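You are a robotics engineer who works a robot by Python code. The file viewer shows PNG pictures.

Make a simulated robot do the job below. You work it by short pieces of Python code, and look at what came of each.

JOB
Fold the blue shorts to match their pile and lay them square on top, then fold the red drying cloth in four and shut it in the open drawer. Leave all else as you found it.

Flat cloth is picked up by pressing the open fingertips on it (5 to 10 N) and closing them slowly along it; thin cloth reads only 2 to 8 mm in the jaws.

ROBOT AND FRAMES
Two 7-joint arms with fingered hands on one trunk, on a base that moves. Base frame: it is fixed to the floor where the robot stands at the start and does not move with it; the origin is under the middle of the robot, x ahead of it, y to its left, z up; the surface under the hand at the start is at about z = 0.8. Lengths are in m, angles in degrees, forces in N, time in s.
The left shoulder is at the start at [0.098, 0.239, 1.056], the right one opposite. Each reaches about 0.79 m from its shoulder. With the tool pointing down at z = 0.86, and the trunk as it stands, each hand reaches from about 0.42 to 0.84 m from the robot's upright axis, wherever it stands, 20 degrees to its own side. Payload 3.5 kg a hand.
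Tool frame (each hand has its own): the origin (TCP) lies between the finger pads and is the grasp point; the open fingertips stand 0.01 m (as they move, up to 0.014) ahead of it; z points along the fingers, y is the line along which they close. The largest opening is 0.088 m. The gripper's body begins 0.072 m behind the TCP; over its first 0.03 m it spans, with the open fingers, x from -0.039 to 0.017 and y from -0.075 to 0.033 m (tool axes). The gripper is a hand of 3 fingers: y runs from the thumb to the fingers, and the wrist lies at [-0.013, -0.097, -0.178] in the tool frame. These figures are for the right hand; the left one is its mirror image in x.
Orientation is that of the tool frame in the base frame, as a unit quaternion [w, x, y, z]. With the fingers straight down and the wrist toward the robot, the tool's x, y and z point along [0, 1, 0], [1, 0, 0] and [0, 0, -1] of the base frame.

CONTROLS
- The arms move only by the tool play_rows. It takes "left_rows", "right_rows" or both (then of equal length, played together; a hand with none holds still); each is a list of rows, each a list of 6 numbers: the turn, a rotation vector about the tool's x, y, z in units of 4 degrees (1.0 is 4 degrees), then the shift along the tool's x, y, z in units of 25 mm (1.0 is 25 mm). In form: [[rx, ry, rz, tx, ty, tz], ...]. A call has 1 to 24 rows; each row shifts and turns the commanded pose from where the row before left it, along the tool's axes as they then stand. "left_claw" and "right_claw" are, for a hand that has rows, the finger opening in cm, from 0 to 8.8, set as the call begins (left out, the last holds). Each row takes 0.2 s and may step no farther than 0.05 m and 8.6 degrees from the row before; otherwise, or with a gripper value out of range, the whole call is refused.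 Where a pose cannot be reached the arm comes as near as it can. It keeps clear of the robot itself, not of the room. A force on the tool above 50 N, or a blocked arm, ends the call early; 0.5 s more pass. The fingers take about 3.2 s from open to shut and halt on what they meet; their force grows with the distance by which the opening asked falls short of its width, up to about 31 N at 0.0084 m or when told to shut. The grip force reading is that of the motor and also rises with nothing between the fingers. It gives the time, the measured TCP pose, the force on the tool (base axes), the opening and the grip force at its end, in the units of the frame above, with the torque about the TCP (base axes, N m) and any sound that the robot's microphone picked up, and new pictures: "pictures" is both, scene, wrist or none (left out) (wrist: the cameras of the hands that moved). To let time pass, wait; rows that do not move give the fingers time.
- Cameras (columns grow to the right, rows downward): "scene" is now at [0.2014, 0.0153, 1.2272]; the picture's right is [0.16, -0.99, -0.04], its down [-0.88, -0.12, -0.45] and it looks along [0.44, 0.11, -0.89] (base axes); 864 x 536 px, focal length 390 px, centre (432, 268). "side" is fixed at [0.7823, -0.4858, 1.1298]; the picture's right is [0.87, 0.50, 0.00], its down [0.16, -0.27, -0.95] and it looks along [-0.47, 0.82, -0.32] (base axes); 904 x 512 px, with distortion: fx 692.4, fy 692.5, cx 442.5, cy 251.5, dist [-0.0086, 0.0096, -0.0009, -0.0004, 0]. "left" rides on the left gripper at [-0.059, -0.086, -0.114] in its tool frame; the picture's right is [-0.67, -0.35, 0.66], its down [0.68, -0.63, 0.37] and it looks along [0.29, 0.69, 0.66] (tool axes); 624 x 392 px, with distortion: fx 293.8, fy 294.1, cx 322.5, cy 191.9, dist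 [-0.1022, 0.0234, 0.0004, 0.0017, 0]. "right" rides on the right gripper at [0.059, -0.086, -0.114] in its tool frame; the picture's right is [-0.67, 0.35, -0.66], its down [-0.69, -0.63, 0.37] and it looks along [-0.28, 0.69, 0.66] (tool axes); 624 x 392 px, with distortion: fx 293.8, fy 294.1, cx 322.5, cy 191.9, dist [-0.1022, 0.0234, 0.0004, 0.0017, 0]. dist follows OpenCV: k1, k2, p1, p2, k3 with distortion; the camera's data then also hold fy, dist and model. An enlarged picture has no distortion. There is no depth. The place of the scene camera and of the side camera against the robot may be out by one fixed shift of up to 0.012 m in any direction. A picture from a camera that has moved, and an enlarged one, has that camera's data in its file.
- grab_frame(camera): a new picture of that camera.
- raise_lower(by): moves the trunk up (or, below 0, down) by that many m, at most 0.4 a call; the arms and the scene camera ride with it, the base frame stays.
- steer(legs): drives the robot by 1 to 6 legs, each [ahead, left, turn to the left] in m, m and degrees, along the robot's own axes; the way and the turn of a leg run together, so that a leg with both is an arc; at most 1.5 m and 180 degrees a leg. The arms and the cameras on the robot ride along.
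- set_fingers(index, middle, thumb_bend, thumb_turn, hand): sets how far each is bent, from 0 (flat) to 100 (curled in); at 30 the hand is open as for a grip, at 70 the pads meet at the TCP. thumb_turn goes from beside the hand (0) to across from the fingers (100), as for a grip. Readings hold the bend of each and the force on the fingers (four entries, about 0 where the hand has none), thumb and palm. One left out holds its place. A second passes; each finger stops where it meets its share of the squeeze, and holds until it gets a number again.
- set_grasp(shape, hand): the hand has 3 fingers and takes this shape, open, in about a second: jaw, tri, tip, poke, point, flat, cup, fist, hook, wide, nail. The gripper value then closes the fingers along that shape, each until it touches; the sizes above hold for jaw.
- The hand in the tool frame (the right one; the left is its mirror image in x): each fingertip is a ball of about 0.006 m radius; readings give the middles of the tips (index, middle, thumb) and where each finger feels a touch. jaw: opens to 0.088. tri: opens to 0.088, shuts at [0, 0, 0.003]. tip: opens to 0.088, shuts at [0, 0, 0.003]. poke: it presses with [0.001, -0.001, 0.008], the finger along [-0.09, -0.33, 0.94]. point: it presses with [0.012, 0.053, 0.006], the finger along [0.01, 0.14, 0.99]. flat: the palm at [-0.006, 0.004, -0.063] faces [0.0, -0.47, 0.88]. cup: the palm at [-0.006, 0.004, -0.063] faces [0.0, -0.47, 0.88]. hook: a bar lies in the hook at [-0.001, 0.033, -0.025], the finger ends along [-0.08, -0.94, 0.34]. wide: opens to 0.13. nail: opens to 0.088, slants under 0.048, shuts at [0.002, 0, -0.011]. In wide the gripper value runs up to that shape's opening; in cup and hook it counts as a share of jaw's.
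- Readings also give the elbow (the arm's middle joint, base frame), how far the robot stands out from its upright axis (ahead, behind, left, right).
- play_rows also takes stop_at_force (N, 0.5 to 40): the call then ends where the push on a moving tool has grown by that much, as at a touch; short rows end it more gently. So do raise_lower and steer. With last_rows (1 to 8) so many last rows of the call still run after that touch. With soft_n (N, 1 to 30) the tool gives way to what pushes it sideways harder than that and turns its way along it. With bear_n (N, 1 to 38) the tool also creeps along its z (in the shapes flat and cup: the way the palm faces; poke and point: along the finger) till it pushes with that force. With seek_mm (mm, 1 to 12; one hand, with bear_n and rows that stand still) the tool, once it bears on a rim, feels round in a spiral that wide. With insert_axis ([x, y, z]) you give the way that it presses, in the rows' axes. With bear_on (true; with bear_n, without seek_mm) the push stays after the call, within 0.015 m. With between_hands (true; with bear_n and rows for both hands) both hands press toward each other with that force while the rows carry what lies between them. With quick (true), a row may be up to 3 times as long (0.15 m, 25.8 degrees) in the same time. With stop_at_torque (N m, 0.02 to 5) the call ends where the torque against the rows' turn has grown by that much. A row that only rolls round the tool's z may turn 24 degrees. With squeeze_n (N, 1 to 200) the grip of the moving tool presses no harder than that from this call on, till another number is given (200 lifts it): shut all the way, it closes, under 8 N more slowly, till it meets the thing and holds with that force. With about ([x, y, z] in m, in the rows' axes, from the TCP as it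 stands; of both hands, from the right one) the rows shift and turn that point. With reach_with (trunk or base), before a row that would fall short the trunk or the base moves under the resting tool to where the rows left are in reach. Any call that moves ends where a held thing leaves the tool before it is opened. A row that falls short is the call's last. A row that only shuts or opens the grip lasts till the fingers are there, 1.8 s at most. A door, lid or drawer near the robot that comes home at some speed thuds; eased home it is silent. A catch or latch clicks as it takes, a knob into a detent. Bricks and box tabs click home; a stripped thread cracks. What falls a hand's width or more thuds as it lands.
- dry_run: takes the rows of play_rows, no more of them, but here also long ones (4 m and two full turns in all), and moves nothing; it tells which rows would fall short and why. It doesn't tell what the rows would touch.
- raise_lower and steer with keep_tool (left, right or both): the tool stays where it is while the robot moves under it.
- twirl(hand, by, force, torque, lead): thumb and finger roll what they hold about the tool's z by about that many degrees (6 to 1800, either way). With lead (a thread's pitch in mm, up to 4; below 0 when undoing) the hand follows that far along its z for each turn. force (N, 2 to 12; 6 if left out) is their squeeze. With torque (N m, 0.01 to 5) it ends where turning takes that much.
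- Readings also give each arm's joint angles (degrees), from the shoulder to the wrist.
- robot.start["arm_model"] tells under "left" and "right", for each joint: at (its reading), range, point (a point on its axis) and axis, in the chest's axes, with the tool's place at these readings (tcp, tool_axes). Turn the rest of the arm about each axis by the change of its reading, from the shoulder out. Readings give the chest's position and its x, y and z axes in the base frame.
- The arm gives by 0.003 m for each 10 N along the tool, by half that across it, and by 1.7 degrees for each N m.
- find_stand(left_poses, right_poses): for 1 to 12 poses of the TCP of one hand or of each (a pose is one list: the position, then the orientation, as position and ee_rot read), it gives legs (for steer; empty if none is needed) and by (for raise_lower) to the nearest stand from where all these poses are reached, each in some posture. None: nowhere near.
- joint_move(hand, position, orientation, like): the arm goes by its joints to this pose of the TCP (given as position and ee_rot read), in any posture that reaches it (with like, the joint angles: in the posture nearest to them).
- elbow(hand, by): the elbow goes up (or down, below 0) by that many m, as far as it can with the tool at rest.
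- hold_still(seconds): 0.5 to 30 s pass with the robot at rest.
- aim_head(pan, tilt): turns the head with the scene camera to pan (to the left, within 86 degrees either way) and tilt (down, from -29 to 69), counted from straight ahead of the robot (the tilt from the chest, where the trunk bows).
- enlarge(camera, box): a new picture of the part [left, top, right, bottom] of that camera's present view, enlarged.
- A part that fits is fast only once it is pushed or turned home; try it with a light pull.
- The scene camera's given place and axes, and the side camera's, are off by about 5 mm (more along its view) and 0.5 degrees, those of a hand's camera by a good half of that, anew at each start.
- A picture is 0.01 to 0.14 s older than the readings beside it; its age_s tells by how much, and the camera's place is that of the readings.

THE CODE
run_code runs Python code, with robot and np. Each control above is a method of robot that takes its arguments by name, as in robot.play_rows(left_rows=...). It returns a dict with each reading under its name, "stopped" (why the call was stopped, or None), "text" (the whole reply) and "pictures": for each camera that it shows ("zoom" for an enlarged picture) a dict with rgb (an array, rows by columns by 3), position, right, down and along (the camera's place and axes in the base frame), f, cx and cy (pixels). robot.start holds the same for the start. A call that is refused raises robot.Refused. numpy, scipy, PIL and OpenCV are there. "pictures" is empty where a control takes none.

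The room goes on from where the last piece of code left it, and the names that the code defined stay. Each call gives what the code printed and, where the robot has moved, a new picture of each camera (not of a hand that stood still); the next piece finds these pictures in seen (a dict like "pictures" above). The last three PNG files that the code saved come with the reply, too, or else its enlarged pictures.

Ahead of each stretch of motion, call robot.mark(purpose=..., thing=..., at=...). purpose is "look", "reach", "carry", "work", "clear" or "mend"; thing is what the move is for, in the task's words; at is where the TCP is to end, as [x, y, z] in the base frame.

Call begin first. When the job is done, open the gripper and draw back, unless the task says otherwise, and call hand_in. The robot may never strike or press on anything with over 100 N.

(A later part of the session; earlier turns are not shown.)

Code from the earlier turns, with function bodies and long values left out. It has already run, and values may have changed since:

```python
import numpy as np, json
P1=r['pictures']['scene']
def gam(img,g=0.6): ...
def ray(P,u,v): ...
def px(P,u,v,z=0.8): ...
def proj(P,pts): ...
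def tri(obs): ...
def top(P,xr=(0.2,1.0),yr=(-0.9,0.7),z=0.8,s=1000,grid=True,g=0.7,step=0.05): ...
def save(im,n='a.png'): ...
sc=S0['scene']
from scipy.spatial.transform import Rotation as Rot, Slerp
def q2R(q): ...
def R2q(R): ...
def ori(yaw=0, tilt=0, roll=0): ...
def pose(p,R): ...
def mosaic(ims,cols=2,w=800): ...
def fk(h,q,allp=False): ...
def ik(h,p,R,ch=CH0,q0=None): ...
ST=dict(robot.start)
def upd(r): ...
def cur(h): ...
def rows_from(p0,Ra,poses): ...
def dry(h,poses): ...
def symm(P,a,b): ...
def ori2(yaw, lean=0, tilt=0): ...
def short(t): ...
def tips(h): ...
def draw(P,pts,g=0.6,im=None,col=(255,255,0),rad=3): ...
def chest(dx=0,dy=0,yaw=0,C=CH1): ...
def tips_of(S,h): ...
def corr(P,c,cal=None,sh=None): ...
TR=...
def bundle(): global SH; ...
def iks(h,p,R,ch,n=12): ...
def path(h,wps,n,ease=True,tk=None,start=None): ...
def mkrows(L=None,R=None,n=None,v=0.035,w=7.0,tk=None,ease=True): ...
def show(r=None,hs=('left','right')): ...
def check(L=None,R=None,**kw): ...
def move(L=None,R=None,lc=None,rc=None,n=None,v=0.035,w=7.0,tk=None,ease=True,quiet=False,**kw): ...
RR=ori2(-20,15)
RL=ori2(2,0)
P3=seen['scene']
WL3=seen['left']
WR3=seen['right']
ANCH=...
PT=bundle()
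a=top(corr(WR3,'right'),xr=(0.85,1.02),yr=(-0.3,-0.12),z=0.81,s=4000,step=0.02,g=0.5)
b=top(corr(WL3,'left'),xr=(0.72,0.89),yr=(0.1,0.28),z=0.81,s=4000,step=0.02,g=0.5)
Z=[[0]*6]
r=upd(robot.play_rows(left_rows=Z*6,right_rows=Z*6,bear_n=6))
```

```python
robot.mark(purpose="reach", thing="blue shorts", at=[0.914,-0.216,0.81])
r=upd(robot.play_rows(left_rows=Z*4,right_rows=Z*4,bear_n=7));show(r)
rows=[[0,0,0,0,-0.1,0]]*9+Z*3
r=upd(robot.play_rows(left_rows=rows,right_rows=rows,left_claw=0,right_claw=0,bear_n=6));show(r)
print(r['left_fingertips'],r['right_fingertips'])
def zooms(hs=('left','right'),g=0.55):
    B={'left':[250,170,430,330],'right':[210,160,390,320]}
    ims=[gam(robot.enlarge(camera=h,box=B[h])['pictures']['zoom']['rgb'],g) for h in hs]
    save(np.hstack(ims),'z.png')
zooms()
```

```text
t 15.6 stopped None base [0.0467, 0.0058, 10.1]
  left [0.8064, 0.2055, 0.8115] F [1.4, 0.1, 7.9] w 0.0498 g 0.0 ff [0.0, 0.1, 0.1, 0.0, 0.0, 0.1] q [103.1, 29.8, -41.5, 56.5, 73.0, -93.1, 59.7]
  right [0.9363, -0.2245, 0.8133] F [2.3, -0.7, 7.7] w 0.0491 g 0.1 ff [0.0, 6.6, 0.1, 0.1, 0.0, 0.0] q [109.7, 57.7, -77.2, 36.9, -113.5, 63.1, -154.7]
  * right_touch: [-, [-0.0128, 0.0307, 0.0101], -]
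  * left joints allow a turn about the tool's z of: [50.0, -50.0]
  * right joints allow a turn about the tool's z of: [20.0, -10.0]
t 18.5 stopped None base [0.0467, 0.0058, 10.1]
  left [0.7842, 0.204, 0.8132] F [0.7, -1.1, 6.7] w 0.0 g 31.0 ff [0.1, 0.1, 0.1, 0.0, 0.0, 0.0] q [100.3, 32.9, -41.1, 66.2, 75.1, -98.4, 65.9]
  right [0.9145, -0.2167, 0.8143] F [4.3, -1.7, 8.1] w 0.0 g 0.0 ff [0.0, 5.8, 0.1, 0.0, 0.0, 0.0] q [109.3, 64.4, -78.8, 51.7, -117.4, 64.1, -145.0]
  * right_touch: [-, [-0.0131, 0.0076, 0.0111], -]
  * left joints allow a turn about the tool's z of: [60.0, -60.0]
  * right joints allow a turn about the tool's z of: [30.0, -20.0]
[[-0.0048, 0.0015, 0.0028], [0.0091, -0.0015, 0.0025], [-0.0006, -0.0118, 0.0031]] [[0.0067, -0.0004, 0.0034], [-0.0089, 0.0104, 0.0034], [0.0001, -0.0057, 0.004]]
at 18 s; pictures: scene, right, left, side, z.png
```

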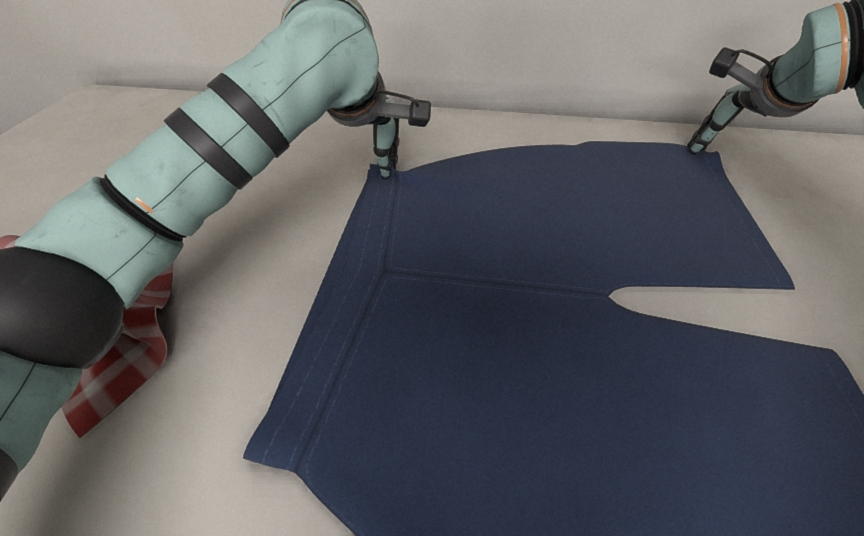

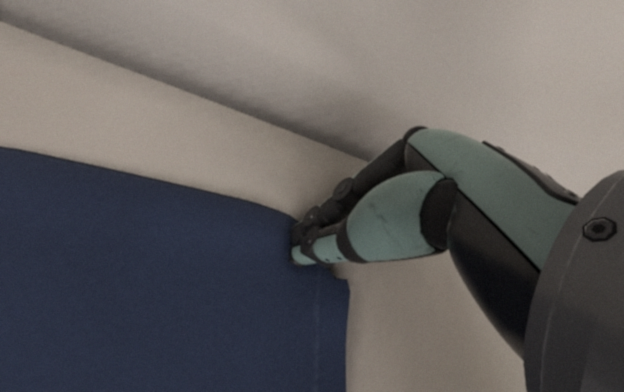

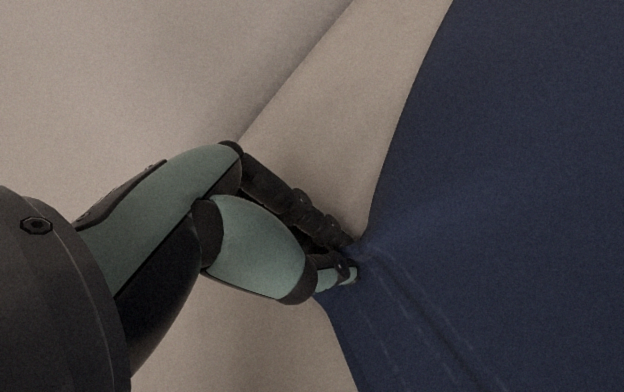

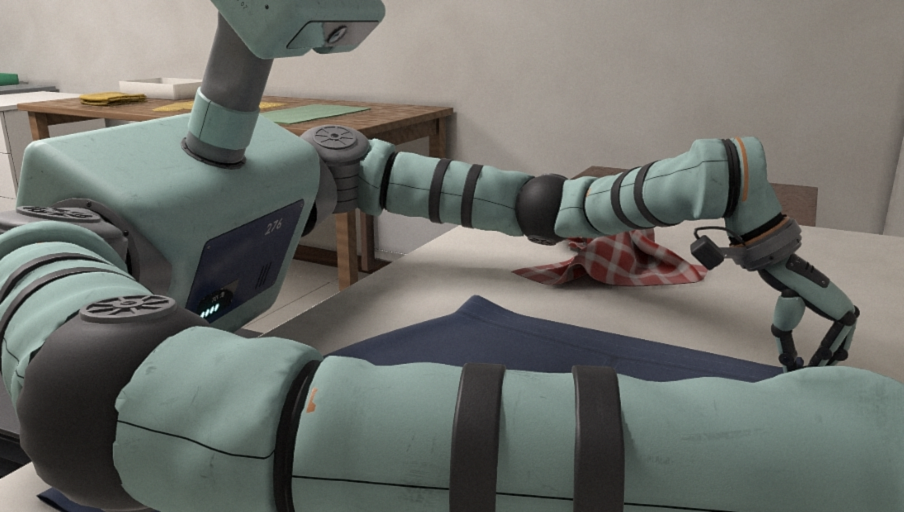

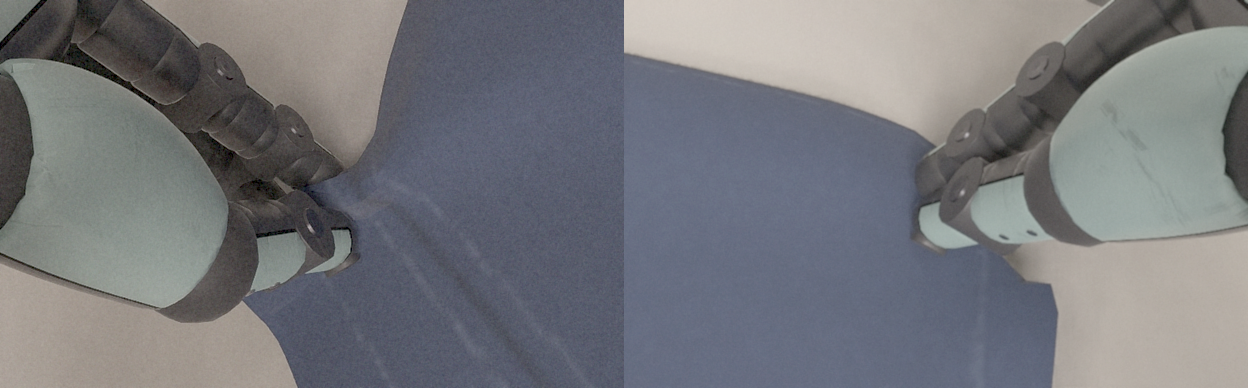

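```python
robot.mark(purpose="work", thing="blue shorts", at=[0.908,-0.216,0.85])
up=cur('right')[1].inv().apply([0,0,1.0])
rows=[[0,0,0,*(up*0.001/0.025)]]*2+Z*2
r=upd(robot.play_rows(right_rows=[[float(a) for a in x] for x in rows]));show(r,['right']);print(r['right_fingertips'])
r=move(L=[([0.780,0.204,0.845],RL)],R=[([0.909,-0.216,0.85],RR)],n=6)
zooms()
```

```text
t 20.4 stopped None base [0.0467, 0.0058, 10.1]
  right [0.9125, -0.2156, 0.8142] F [0.9, 0.1, 0.7] w 0.0 g 31.6 ff [0.0, 0.0, 0.0, 0.1, 0.0, 0.1] q [109.7, 64.8, -79.2, 52.8, -118.1, 64.9, -143.8]
  * right joints allow a turn about the tool's z of: [30.0, -20.0]
[[0.0047, -0.0021, 0.0018], [-0.0098, 0.0001, 0.0024], [-0.0024, 0.0093, -0.0015]]
t 22.1 stopped None base [0.0467, 0.0058, 10.1]
  left [0.7804, 0.2051, 0.8422] F [-0.5, -0.1, -2.0] w 0.0 g 31.2 ff [0.0, 0.0, 0.0, 0.0, 0.0, 0.0] q [102.7, 33.8, -39.9, 67.1, 78.3, -102.8, 67.7]
  right [0.91, -0.216, 0.85] F [2.2, -2.0, -1.1] w 0.0 g 2.9 ff [0.0, 0.0, 0.0, 0.0, 0.0, 0.0] q [113.5, 65.8, -79.2, 52.1, -116.9, 69.0, -147.9]
  * left joints allow a turn about the tool's z of: [60.0, -60.0]
  * right joints allow a turn about the tool's z of: [40.0, -20.0]
at 22 s; pictures: scene, right, left, side, z.png
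```

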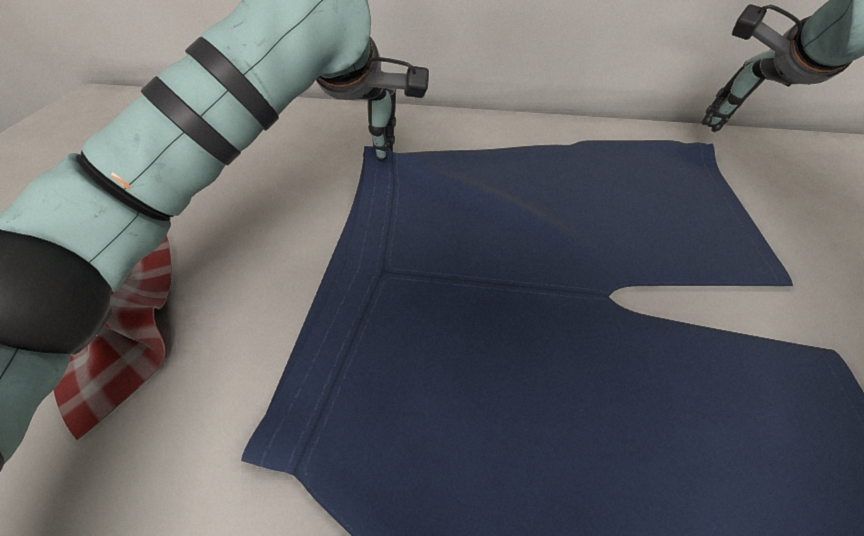

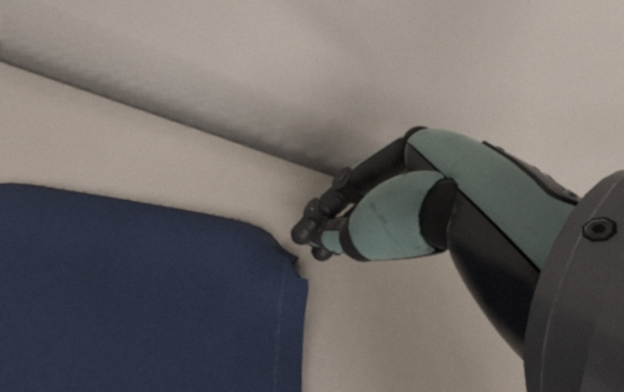

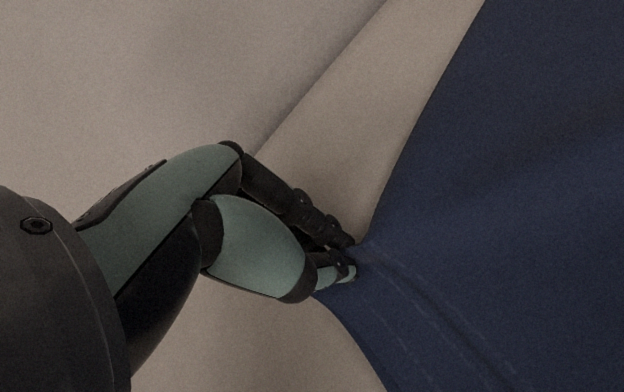

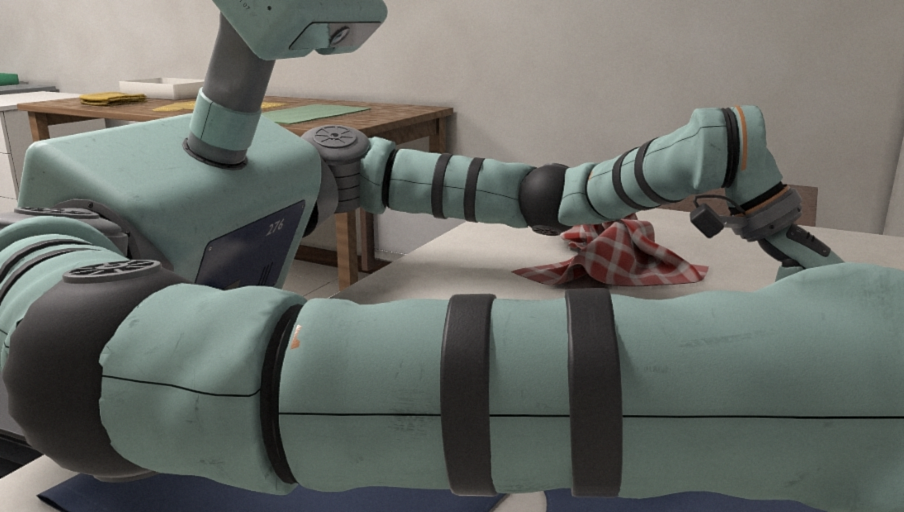

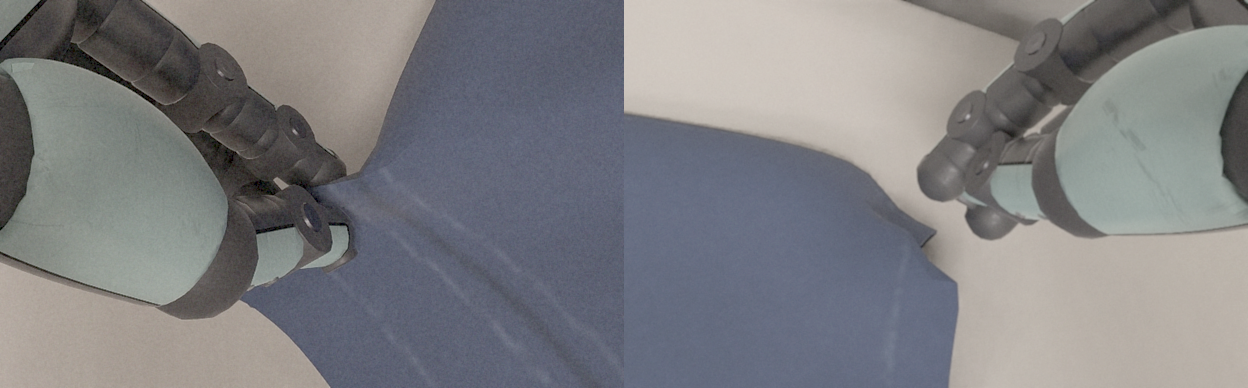

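```python
print(ST['right_fingertips'],ST['left_fingertips'])
W=corr(seen['right'],'right')
a=top(W,xr=(0.85,1.02),yr=(-0.3,-0.12),z=0.808,s=4000,step=0.02,g=0.5)
zz=robot.enlarge(camera='scene',box=[650,110,750,172])['pictures']['zoom']
save(np.hstack([a[:536+100,:719][100:],gam(zz['rgb'])]))
for y_,l_,x in ((-15,0,0.925),(-10,0,0.925),(-20,3,0.925),(-10,3,0.925),(0,0,0.925)):
    print(y_,l_,end=' ');check(R=[([x,-0.205,0.83],ori2(y_,l_)),([x,-0.205,0.811],ori2(y_,l_))])
```

```text
[[0.0068, -0.0002, 0.0004], [-0.0101, 0.0033, 0.0027], [-0.0011, 0.0053, -0.0006]] [[-0.0059, 0.0016, 0.0031], [0.0092, -0.0012, 0.0027], [-0.0004, -0.0119, 0.0025]]
-15 0 4 rows: every row is in reach
-10 0 4 rows: every row is in reach
-20 3 3 rows: every row is in reach
-10 3 4 rows: every row is in reach
0 0 6 rows: right hand would fall short: row 5 (row 5: joint 7 at its end (1 is at the shoulder); short by 0.006 m and 3.0 degrees; another posture of the arm reaches the last pose; with reach_with the robot looks for a place from which the rows are in reach)
at 23 s; pictures: scene, side, a.png
```

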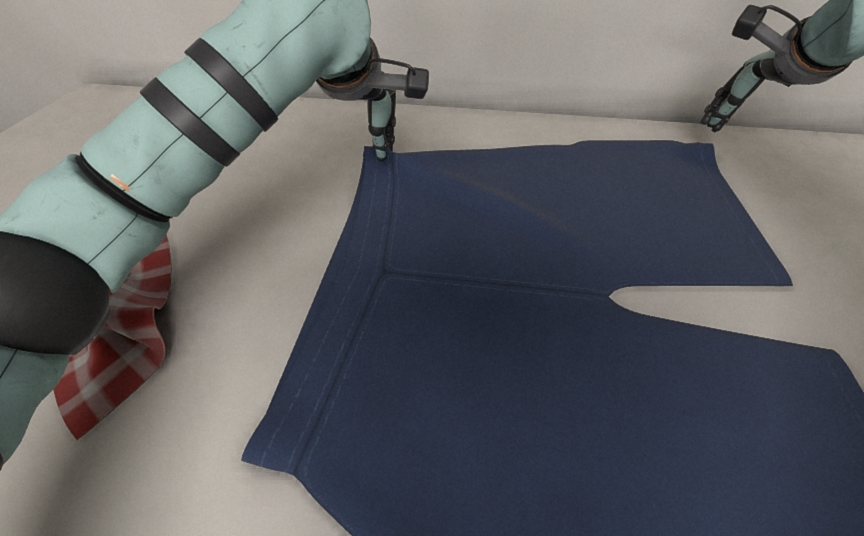

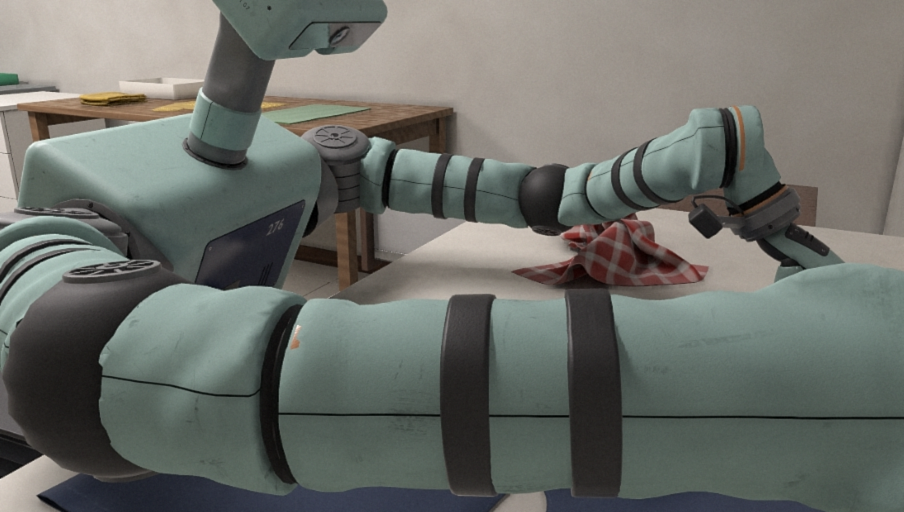

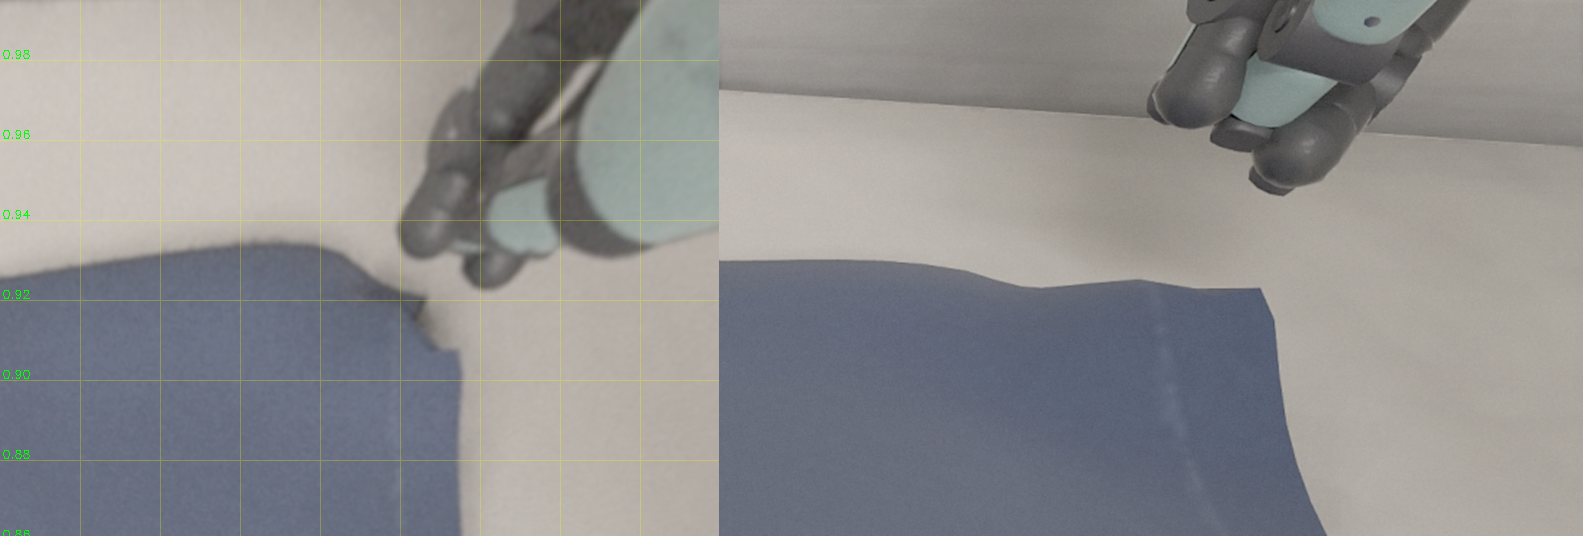

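```python
robot.mark(purpose="mend", thing="blue shorts", at=[0.898,-0.193,0.812])
RR=ori2(-12,0)
r=move(R=[([0.921,-0.199,0.838],RR),([0.923,-0.199,0.817],RR)],rc=5.5,n=11,tk=[0,0.7,1])
r=upd(robot.play_rows(right_rows=Z*7,bear_n=7));show(r,['right']);print(tips('right'))
```

```text
t 25.9 stopped None base [0.0467, 0.0058, 10.1]
  right [0.9224, -0.1999, 0.8171] F [1.5, -1.0, 0.5] w 0.0564 g 0.1 ff [0.0, 0.0, 0.0, 0.0, 0.0, 0.1] q [115.3, 54.3, -85.4, 39.2, -119.7, 71.1, -162.0]
  * right joints allow a turn about the tool's z of: [20.0, 0.0]
t 27.5 stopped None base [0.0467, 0.0058, 10.1]
  right [0.9218, -0.1993, 0.8114] F [2.4, -2.4, 7.7] w 0.0558 g 0.0 ff [0.1, 0.0, 0.0, 0.0, 0.1, 0.1] q [114.6, 53.9, -85.2, 38.6, -119.5, 70.6, -162.0]
  * right joints allow a turn about the tool's z of: [20.0, 0.0]
[[ 0.95679185 -0.20062746  0.80699335]
 [ 0.95359998 -0.21610023  0.80763784]
 [ 0.88812605 -0.19275254  0.80869154]]
at 28 s; pictures: scene, right, side
```

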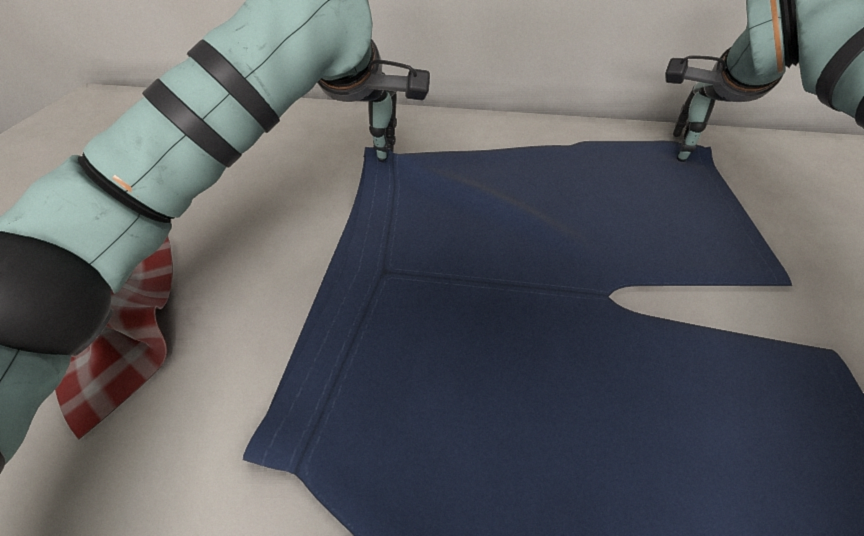

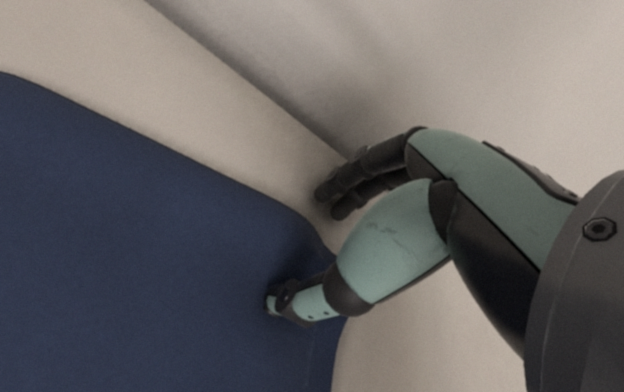

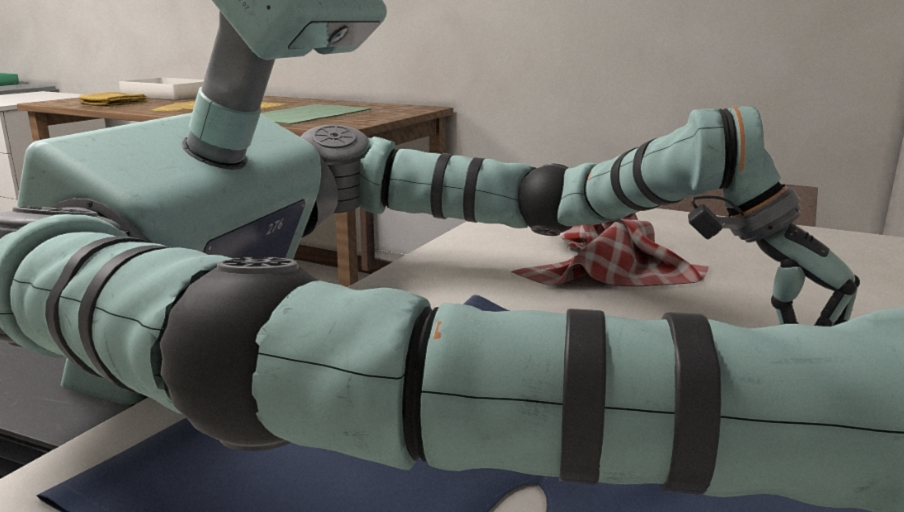

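```python
rows=[[0,0,0,0,-0.1,0]]*10+Z*3
r=upd(robot.play_rows(right_rows=rows,right_claw=0,bear_n=6));show(r,['right']);print(r['right_fingertips'])
p,_=cur('right');G_R=p.copy()
r=move(R=[(p+[-0.005,0,0.04],RR)],n=5);print(r['right_fingertips'])
zooms()
```

```text
t 30.6 stopped None base [0.0467, 0.0058, 10.1]
  right [0.8971, -0.1936, 0.8128] F [1.8, -1.5, 6.0] w 0.0 g 31.2 ff [0.0, 0.1, 0.0, 0.0, 0.0, 0.0] q [115.3, 61.4, -87.0, 55.1, -123.6, 72.3, -152.3]
  * right joints allow a turn about the tool's z of: [40.0, -10.0]
[[0.0048, 0.0026, 0.0022], [-0.0101, 0.0028, 0.0049], [-0.0014, -0.0114, 0.0031]]
t 32.7 stopped None base [0.0467, 0.0058, 10.1]
  right [0.893, -0.1937, 0.8505] F [-0.8, -1.5, -0.9] w 0.0 g 30.7 ff [0.1, 0.1, 0.1, 0.0, 0.0, 0.1] q [119.5, 62.4, -87.3, 54.8, -122.6, 76.5, -155.9]
  * right joints allow a turn about the tool's z of: [40.0, -10.0]
[[0.0048, 0.0026, 0.0022], [-0.0101, 0.0028, 0.0049], [-0.0014, -0.0114, 0.0031]]
at 33 s; pictures: scene, right, side, z.png
```

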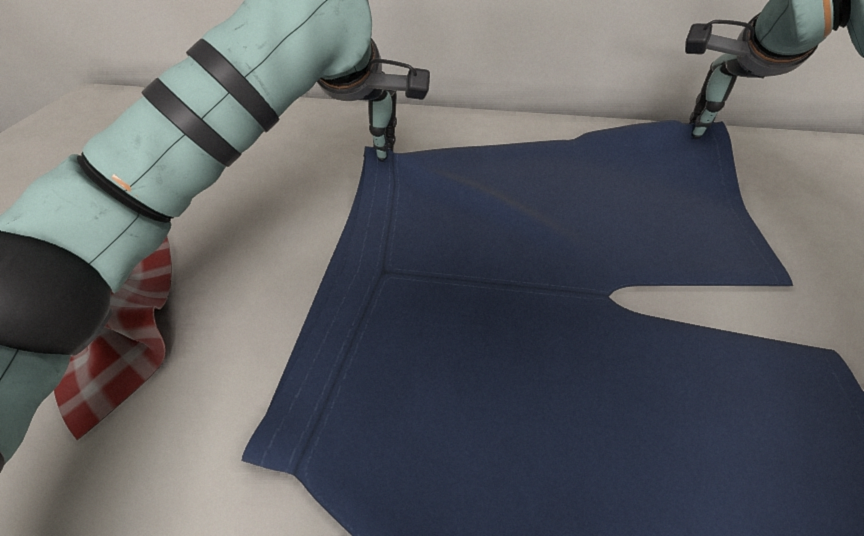

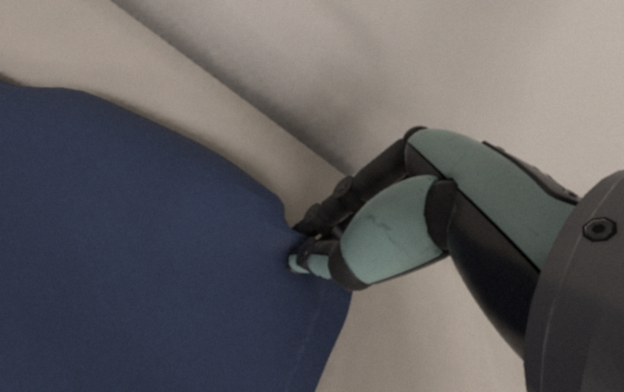

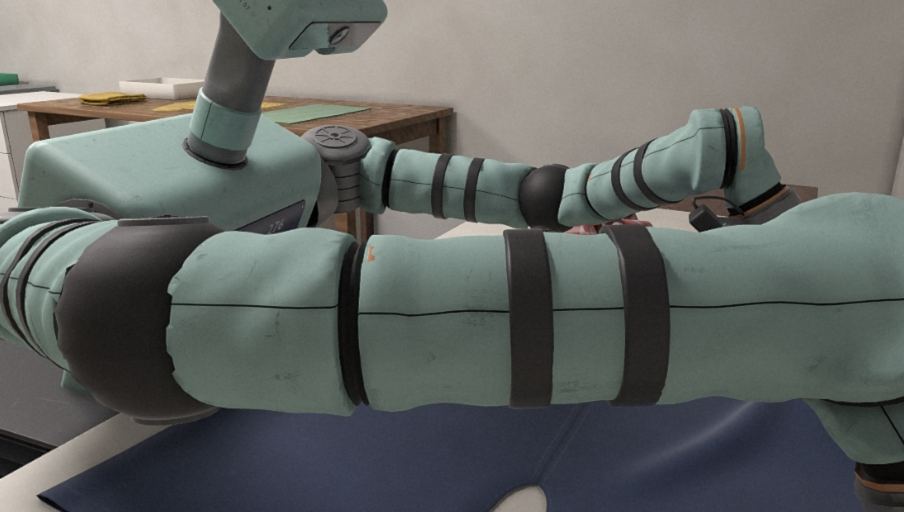

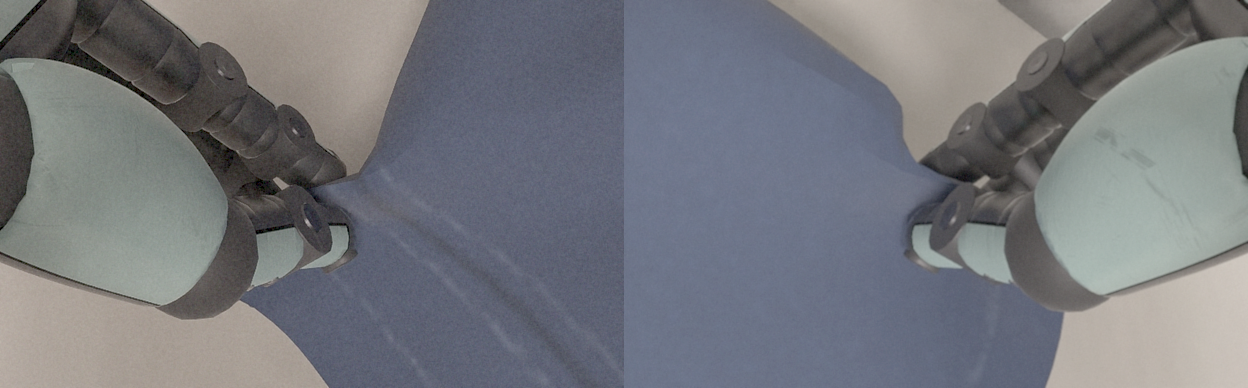

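```python
def arcp(h,deg,k=0.95):
    c,Rr=((np.array([0.6268,-0.2085]),0.270) if h=='right' else (np.array([0.6135,0.1985]),0.168))
    a=np.radians(deg);n=np.array([0.9995,0.033]);kk=1-(1-k)*np.sin(a)
    xy=c+n*Rr*kk*np.cos(a)+n*0.003
    return np.array([xy[0],xy[1],0.812+Rr*kk*np.sin(a)])
LW=[(arcp('left',d),ori2(2,0,t)) for d,t in((25,2),(40,4),(52,6))]
RW=[(arcp('right',d)+[0,dy,0],ori2(y,0,t)) for d,t,y,dy in((28,3,-11,0.006),(48,6,-9,0.003),(67,10,-6,0))]
print([w[0].round(3) for w in LW+RW])
if check(L=LW,R=RW,v=0.025):
    robot.mark(purpose="work", thing="blue shorts", at=[float(a) for a in RW[-1][0]])
    r=move(L=LW,R=RW,v=0.025);print(r['left_elbow'],r['right_elbow'])
```

```text
[array([0.765, 0.204, 0.881]), array([0.741, 0.203, 0.917]), array([0.716, 0.202, 0.939]), array([ 0.862, -0.195,  0.936]), array([ 0.804, -0.2  ,  1.005]), array([ 0.73 , -0.205,  1.049])]
14 rows: every row is in reach
t 36.2 stopped None base [0.0467, 0.0058, 10.1]
  left [0.7154, 0.2016, 0.9394] F [0.4, -0.7, 0.5] w 0.0 g 31.1 ff [0.1, 0.0, 0.0, 0.1, 0.1, 0.0] q [106.8, 42.9, -37.8, 87.8, 91.3, -119.3, 85.8]
  right [0.7303, -0.2048, 1.0487] F [1.8, 0.5, -0.8] w 0.0 g 30.8 ff [0.0, 0.0, 0.0, 0.1, 0.1, 0.0] q [147.6, 88.4, -88.2, 96.1, -131.4, 101.7, -158.0]
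  * left joints allow a turn about the tool's z of: [100.0, -90.0]
  * right joints allow a turn about the tool's z of: [110.0, -10.0]
[0.439, 0.392, 0.951] [0.42, -0.398, 1.092]
at 36 s; pictures: scene, right, left, side
```

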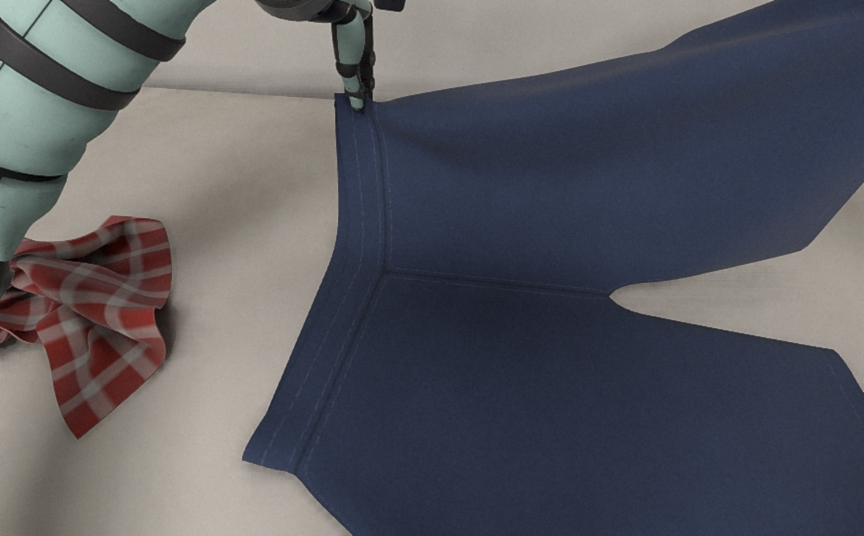

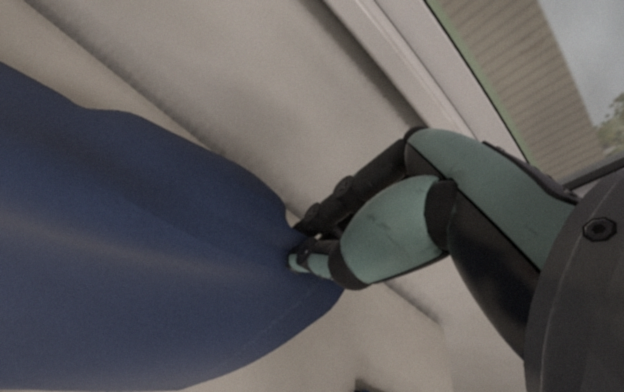

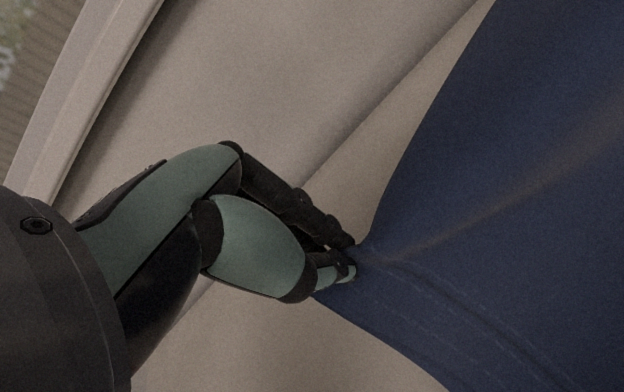

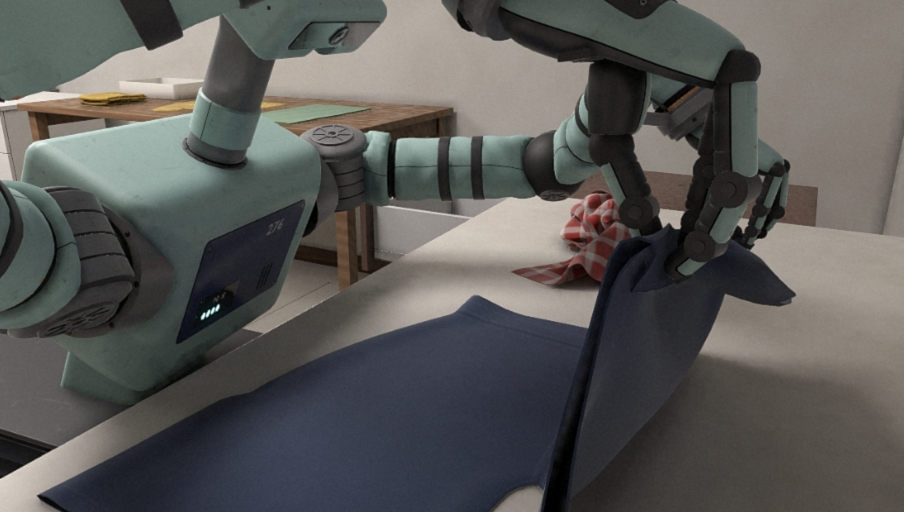

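```python
def leg_to(x,y,hd):
    bx,by,bh=ST['robot x, y, heading'];d=Rot.from_euler('z',-bh,degrees=True).apply([x-bx,y-by,0])
    return [float(d[0]),float(d[1]),float(hd-bh)]
bx,by,bh=ST['robot x, y, heading']
robot.mark(purpose="work", thing="blue shorts", at=[0.535,-0.21,1.049])
r=upd(robot.steer(legs=[leg_to(bx-0.195,by-0.0065,bh)]));show(r)
```

```text
t 38.5 stopped None base [-0.1508, -0.0005, 10.2]
  left [0.5168, 0.1941, 0.9387] F [1.0, 0.8, 0.3] w 0.0 g 31.1 ff [0.1, 0.1, 0.0, 0.0, 0.0, 0.0] q [106.8, 42.8, -37.7, 87.7, 91.2, -119.2, 85.7]
  right [0.5302, -0.2132, 1.0478] F [1.7, -0.6, 0.3] w 0.0 g 31.2 ff [0.0, 0.0, 0.0, 0.1, 0.0, 0.0] q [147.5, 88.4, -88.2, 96.2, -131.4, 101.7, -158.0]
at 39 s; pictures: scene, right, left, side
```

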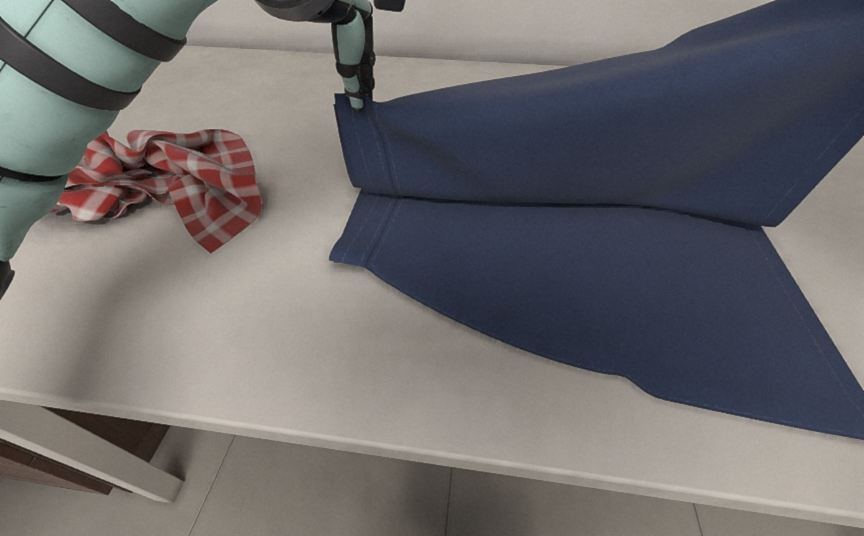

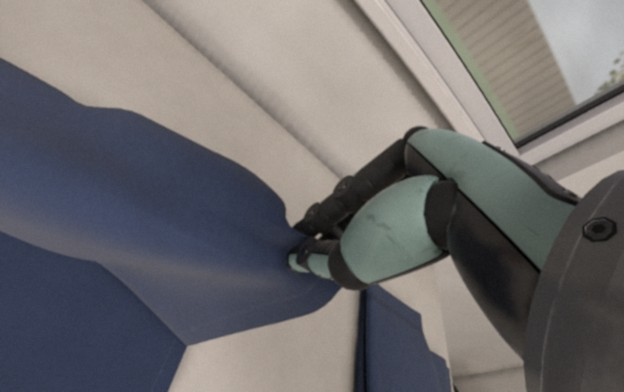

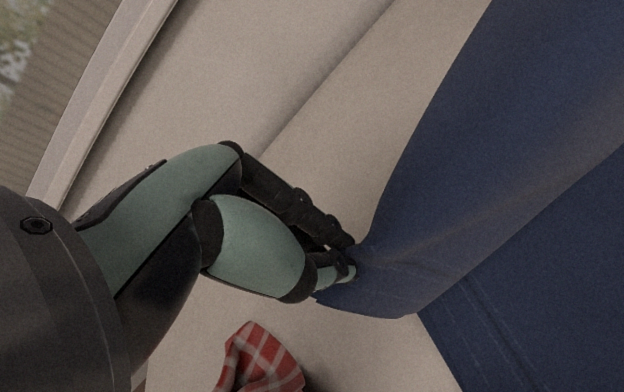

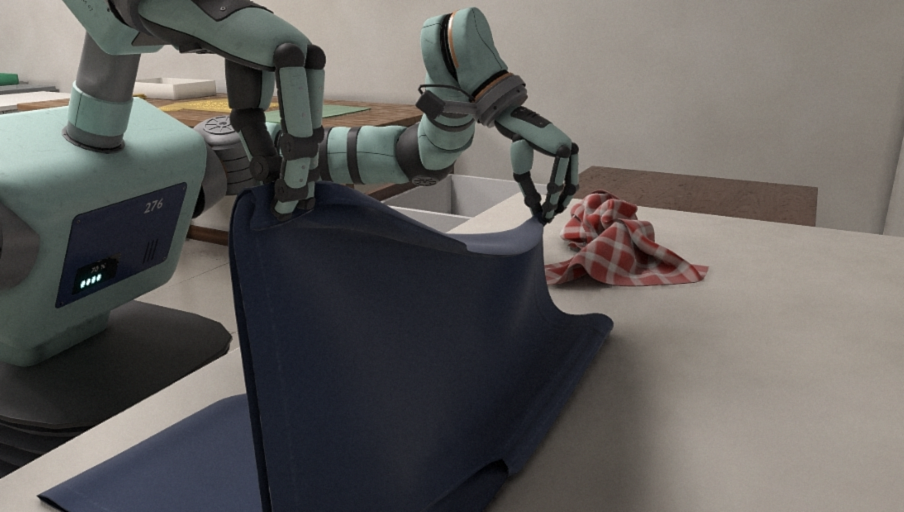

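```python
LW=[([0.505,0.194,0.925],ori2(2,0,60)),([0.470,0.193,0.875],ori2(2,0,50)),([0.448,0.193,0.832],ori2(2,0,28))]
RW=[([0.475,-0.214,1.015],ori2(-2,0,65)),([0.395,-0.217,0.915],ori2(2,0,55)),([0.359,-0.219,0.832],ori2(5,0,28))]
check(L=LW);check(R=RW)
check(L=LW[:1]);check(R=RW[:1])
print(robot.find_stand(left_poses=[pose(*w) for w in LW],right_poses=[pose(*w) for w in RW])['text'])
```

```text
17 rows: every row is in reach
21 rows: right hand would fall short: row 8, 9, 10, 14, 15, 16 (row 8: joint 5 at its end (1 is at the shoulder); short by 0.008 m and 5.0 degrees; the last pose is in reach with the trunk moved by 0.1 m; with reach_with the robot looks for a place from which the rows are in reach)
10 rows: every row is in reach
10 rows: right hand would fall short: row 7, 8, 9, 10 (row 7: joint 5 at its end (1 is at the shoulder); short by 0.007 m and 6.0 degrees; another posture of the arm reaches the last pose; with reach_with the robot looks for a place from which the rows are in reach)
legs: []
by: 0.1
at 40 s; pictures: scene, side
```

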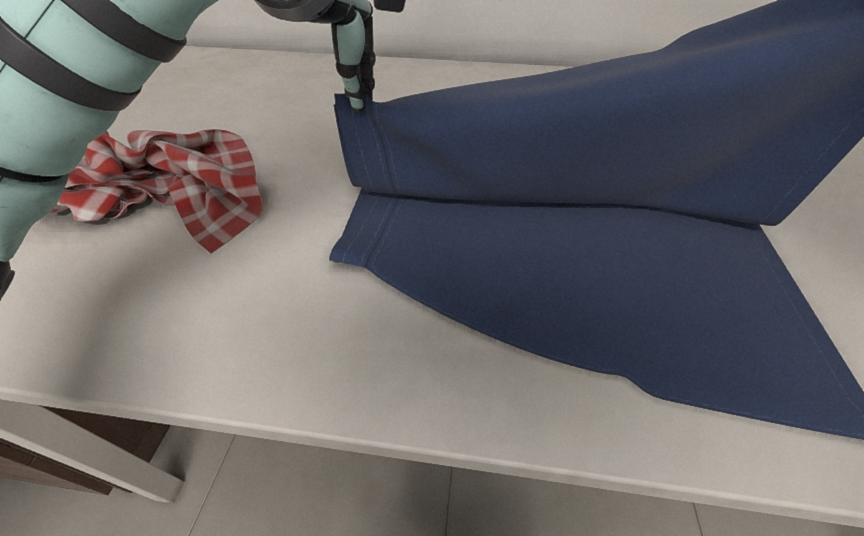

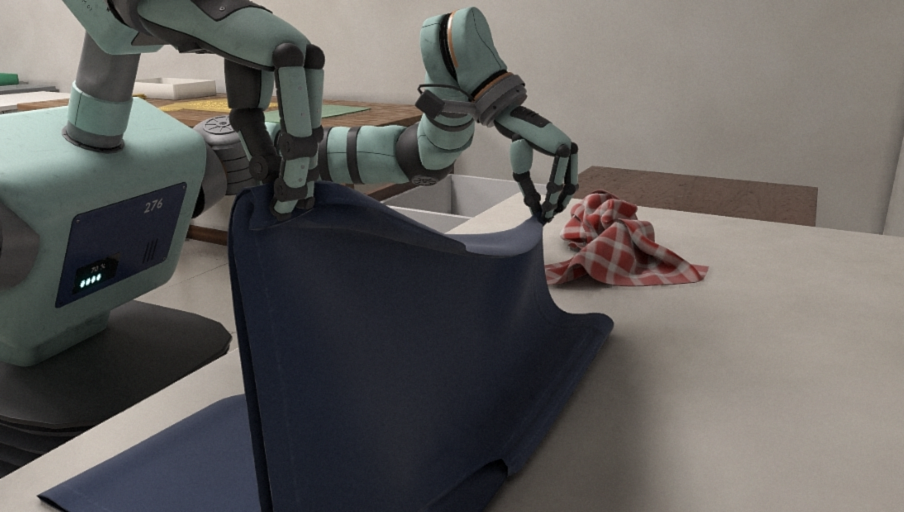

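```python
robot.mark(purpose="work", thing="blue shorts", at=ST['right_position'])
r=upd(robot.raise_lower(by=0.15,keep_tool='both'));show(r);print(r['chest position'],r['chest axes'],r['left_elbow'],r['right_elbow'])
check(L=LW);check(R=RW)
```

```text
t 42.5 stopped None base [-0.1507, -0.0005, 10.2]
  left [0.5164, 0.194, 0.9375] F [0.8, -1.1, -0.4] w 0.0 g 31.1 ff [0.0, 0.0, 0.0, 0.0, 0.0, 0.0] q [78.6, 31.5, -46.5, 72.4, 64.0, -84.5, 66.7]
  right [0.53, -0.2133, 1.0469] F [0.1, 0.2, 0.6] w 0.0 g 30.9 ff [0.0, 0.1, 0.0, 0.0, 0.0, 0.1] q [111.0, 79.2, -95.5, 97.4, -133.8, 70.1, -130.3]
[-0.1233, 0.0024, 1.1171] [[0.9683, 0.1719, -0.1811], [-0.1746, 0.9846, 0.0008], [0.1784, 0.0308, 0.9835]] [0.162, 0.357, 1.05] [0.187, -0.406, 1.233]
17 rows: every row is in reach
21 rows: right hand would fall short: row 6, 7, 8, 9, 10, 11 (row 6: joint 5 at its end (1 is at the shoulder); short by 0.007 m and 6.0 degrees; another posture of the arm reaches the last pose; with reach_with the robot looks for a place from which the rows are in reach)
at 43 s; pictures: scene, side
```

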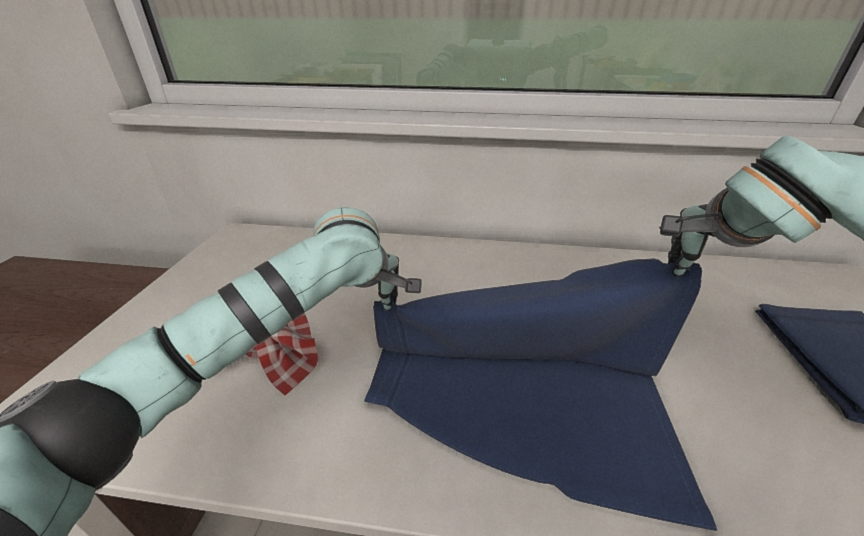

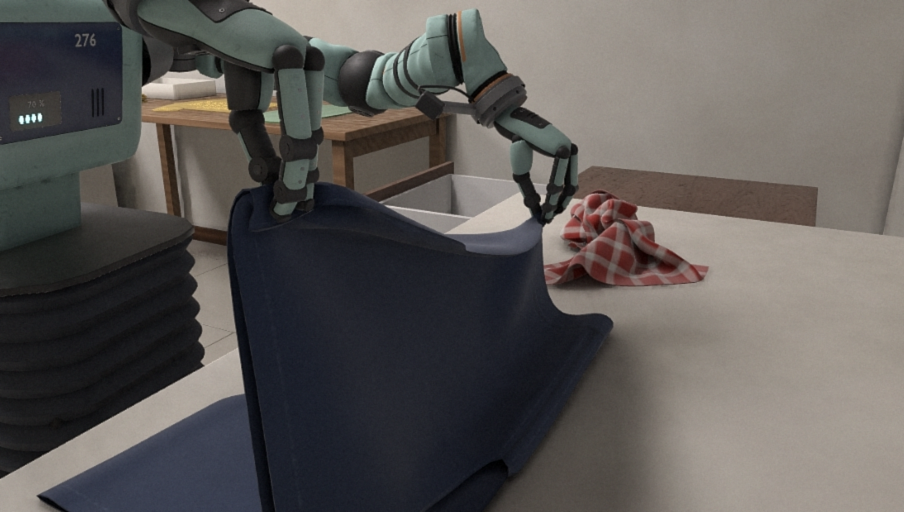

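```python
for t1,t2,y in ((35,45,0),(40,55,0),(45,55,-15),(55,60,-20),(45,55,12),(55,60,25),(30,35,0)):
    W=[([0.475,-0.214,1.015],ori2(y,0,t1)),([0.395,-0.217,0.915],ori2(y,0,t2)),([0.359,-0.219,0.832],ori2(5,0,28))]
    print(t1,t2,y,end=' ');check(R=W)
```

```text
35 45 0 13 rows: right hand would fall short: row 4, 5, 6, 7, 8, 9 (row 4: joint 5 at its end (1 is at the shoulder); short by 0.009 m and 3.0 degrees; another posture of the arm reaches the last pose; with reach_with the robot looks for a place from which the rows are in reach)
40 55 0 16 rows: right hand would fall short: row 5, 6, 7, 8, 9, 10 (row 5: joint 5 at its end (1 is at the shoulder); short by 0.015 m and 6.0 degrees; another posture of the arm reaches the last pose; with reach_with the robot looks for a place from which the rows are in reach)
45 55 -15 19 rows: right hand would fall short: row 6, 7, 8, 9, 10, 11, 12 (row 6: joint 3, 5 at its end (1 is at the shoulder); short by 0.012 m and 6.0 degrees; another posture of the arm reaches the last pose; with reach_with the robot looks for a place from which the rows are in reach)
55 60 -20 22 rows: right hand would fall short: row 6, 7, 8, 9, 10, 11, 12, 13, 14 (row 6: joint 3, 5 at its end (1 is at the shoulder); short by 0.007 m and 5.0 degrees; another posture of the arm reaches the last pose; with reach_with the robot looks for a place from which the rows are in reach)
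45 55 12 18 rows: right hand would fall short: row 6, 7, 8, 9, 10, 11, 12 (row 6: joint 5 at its end (1 is at the shoulder); short by 0.011 m and 6.0 degrees; another posture of the arm reaches the last pose; with reach_with the robot looks for a place from which the rows are in reach)
55 60 25 23 rows: right hand would fall short: row 7, 8, 9, 10, 11, 12, 13, 14, 15 (row 7: joint 5 at its end (1 is at the shoulder); short by 0.006 m and 5.0 degrees; another posture of the arm reaches the last pose; with reach_with the robot looks for a place from which the rows are in reach)
30 35 0 12 rows: right hand would fall short: row 4, 5, 6, 7, 8, 10 (row 4: joint 5 at its end (1 is at the shoulder); short by 0.015 m and 5.0 degrees; another posture of the arm reaches the last pose; with reach_with the robot looks for a place from which the rows are in reach)
at 43 s; pictures: scene, side
```

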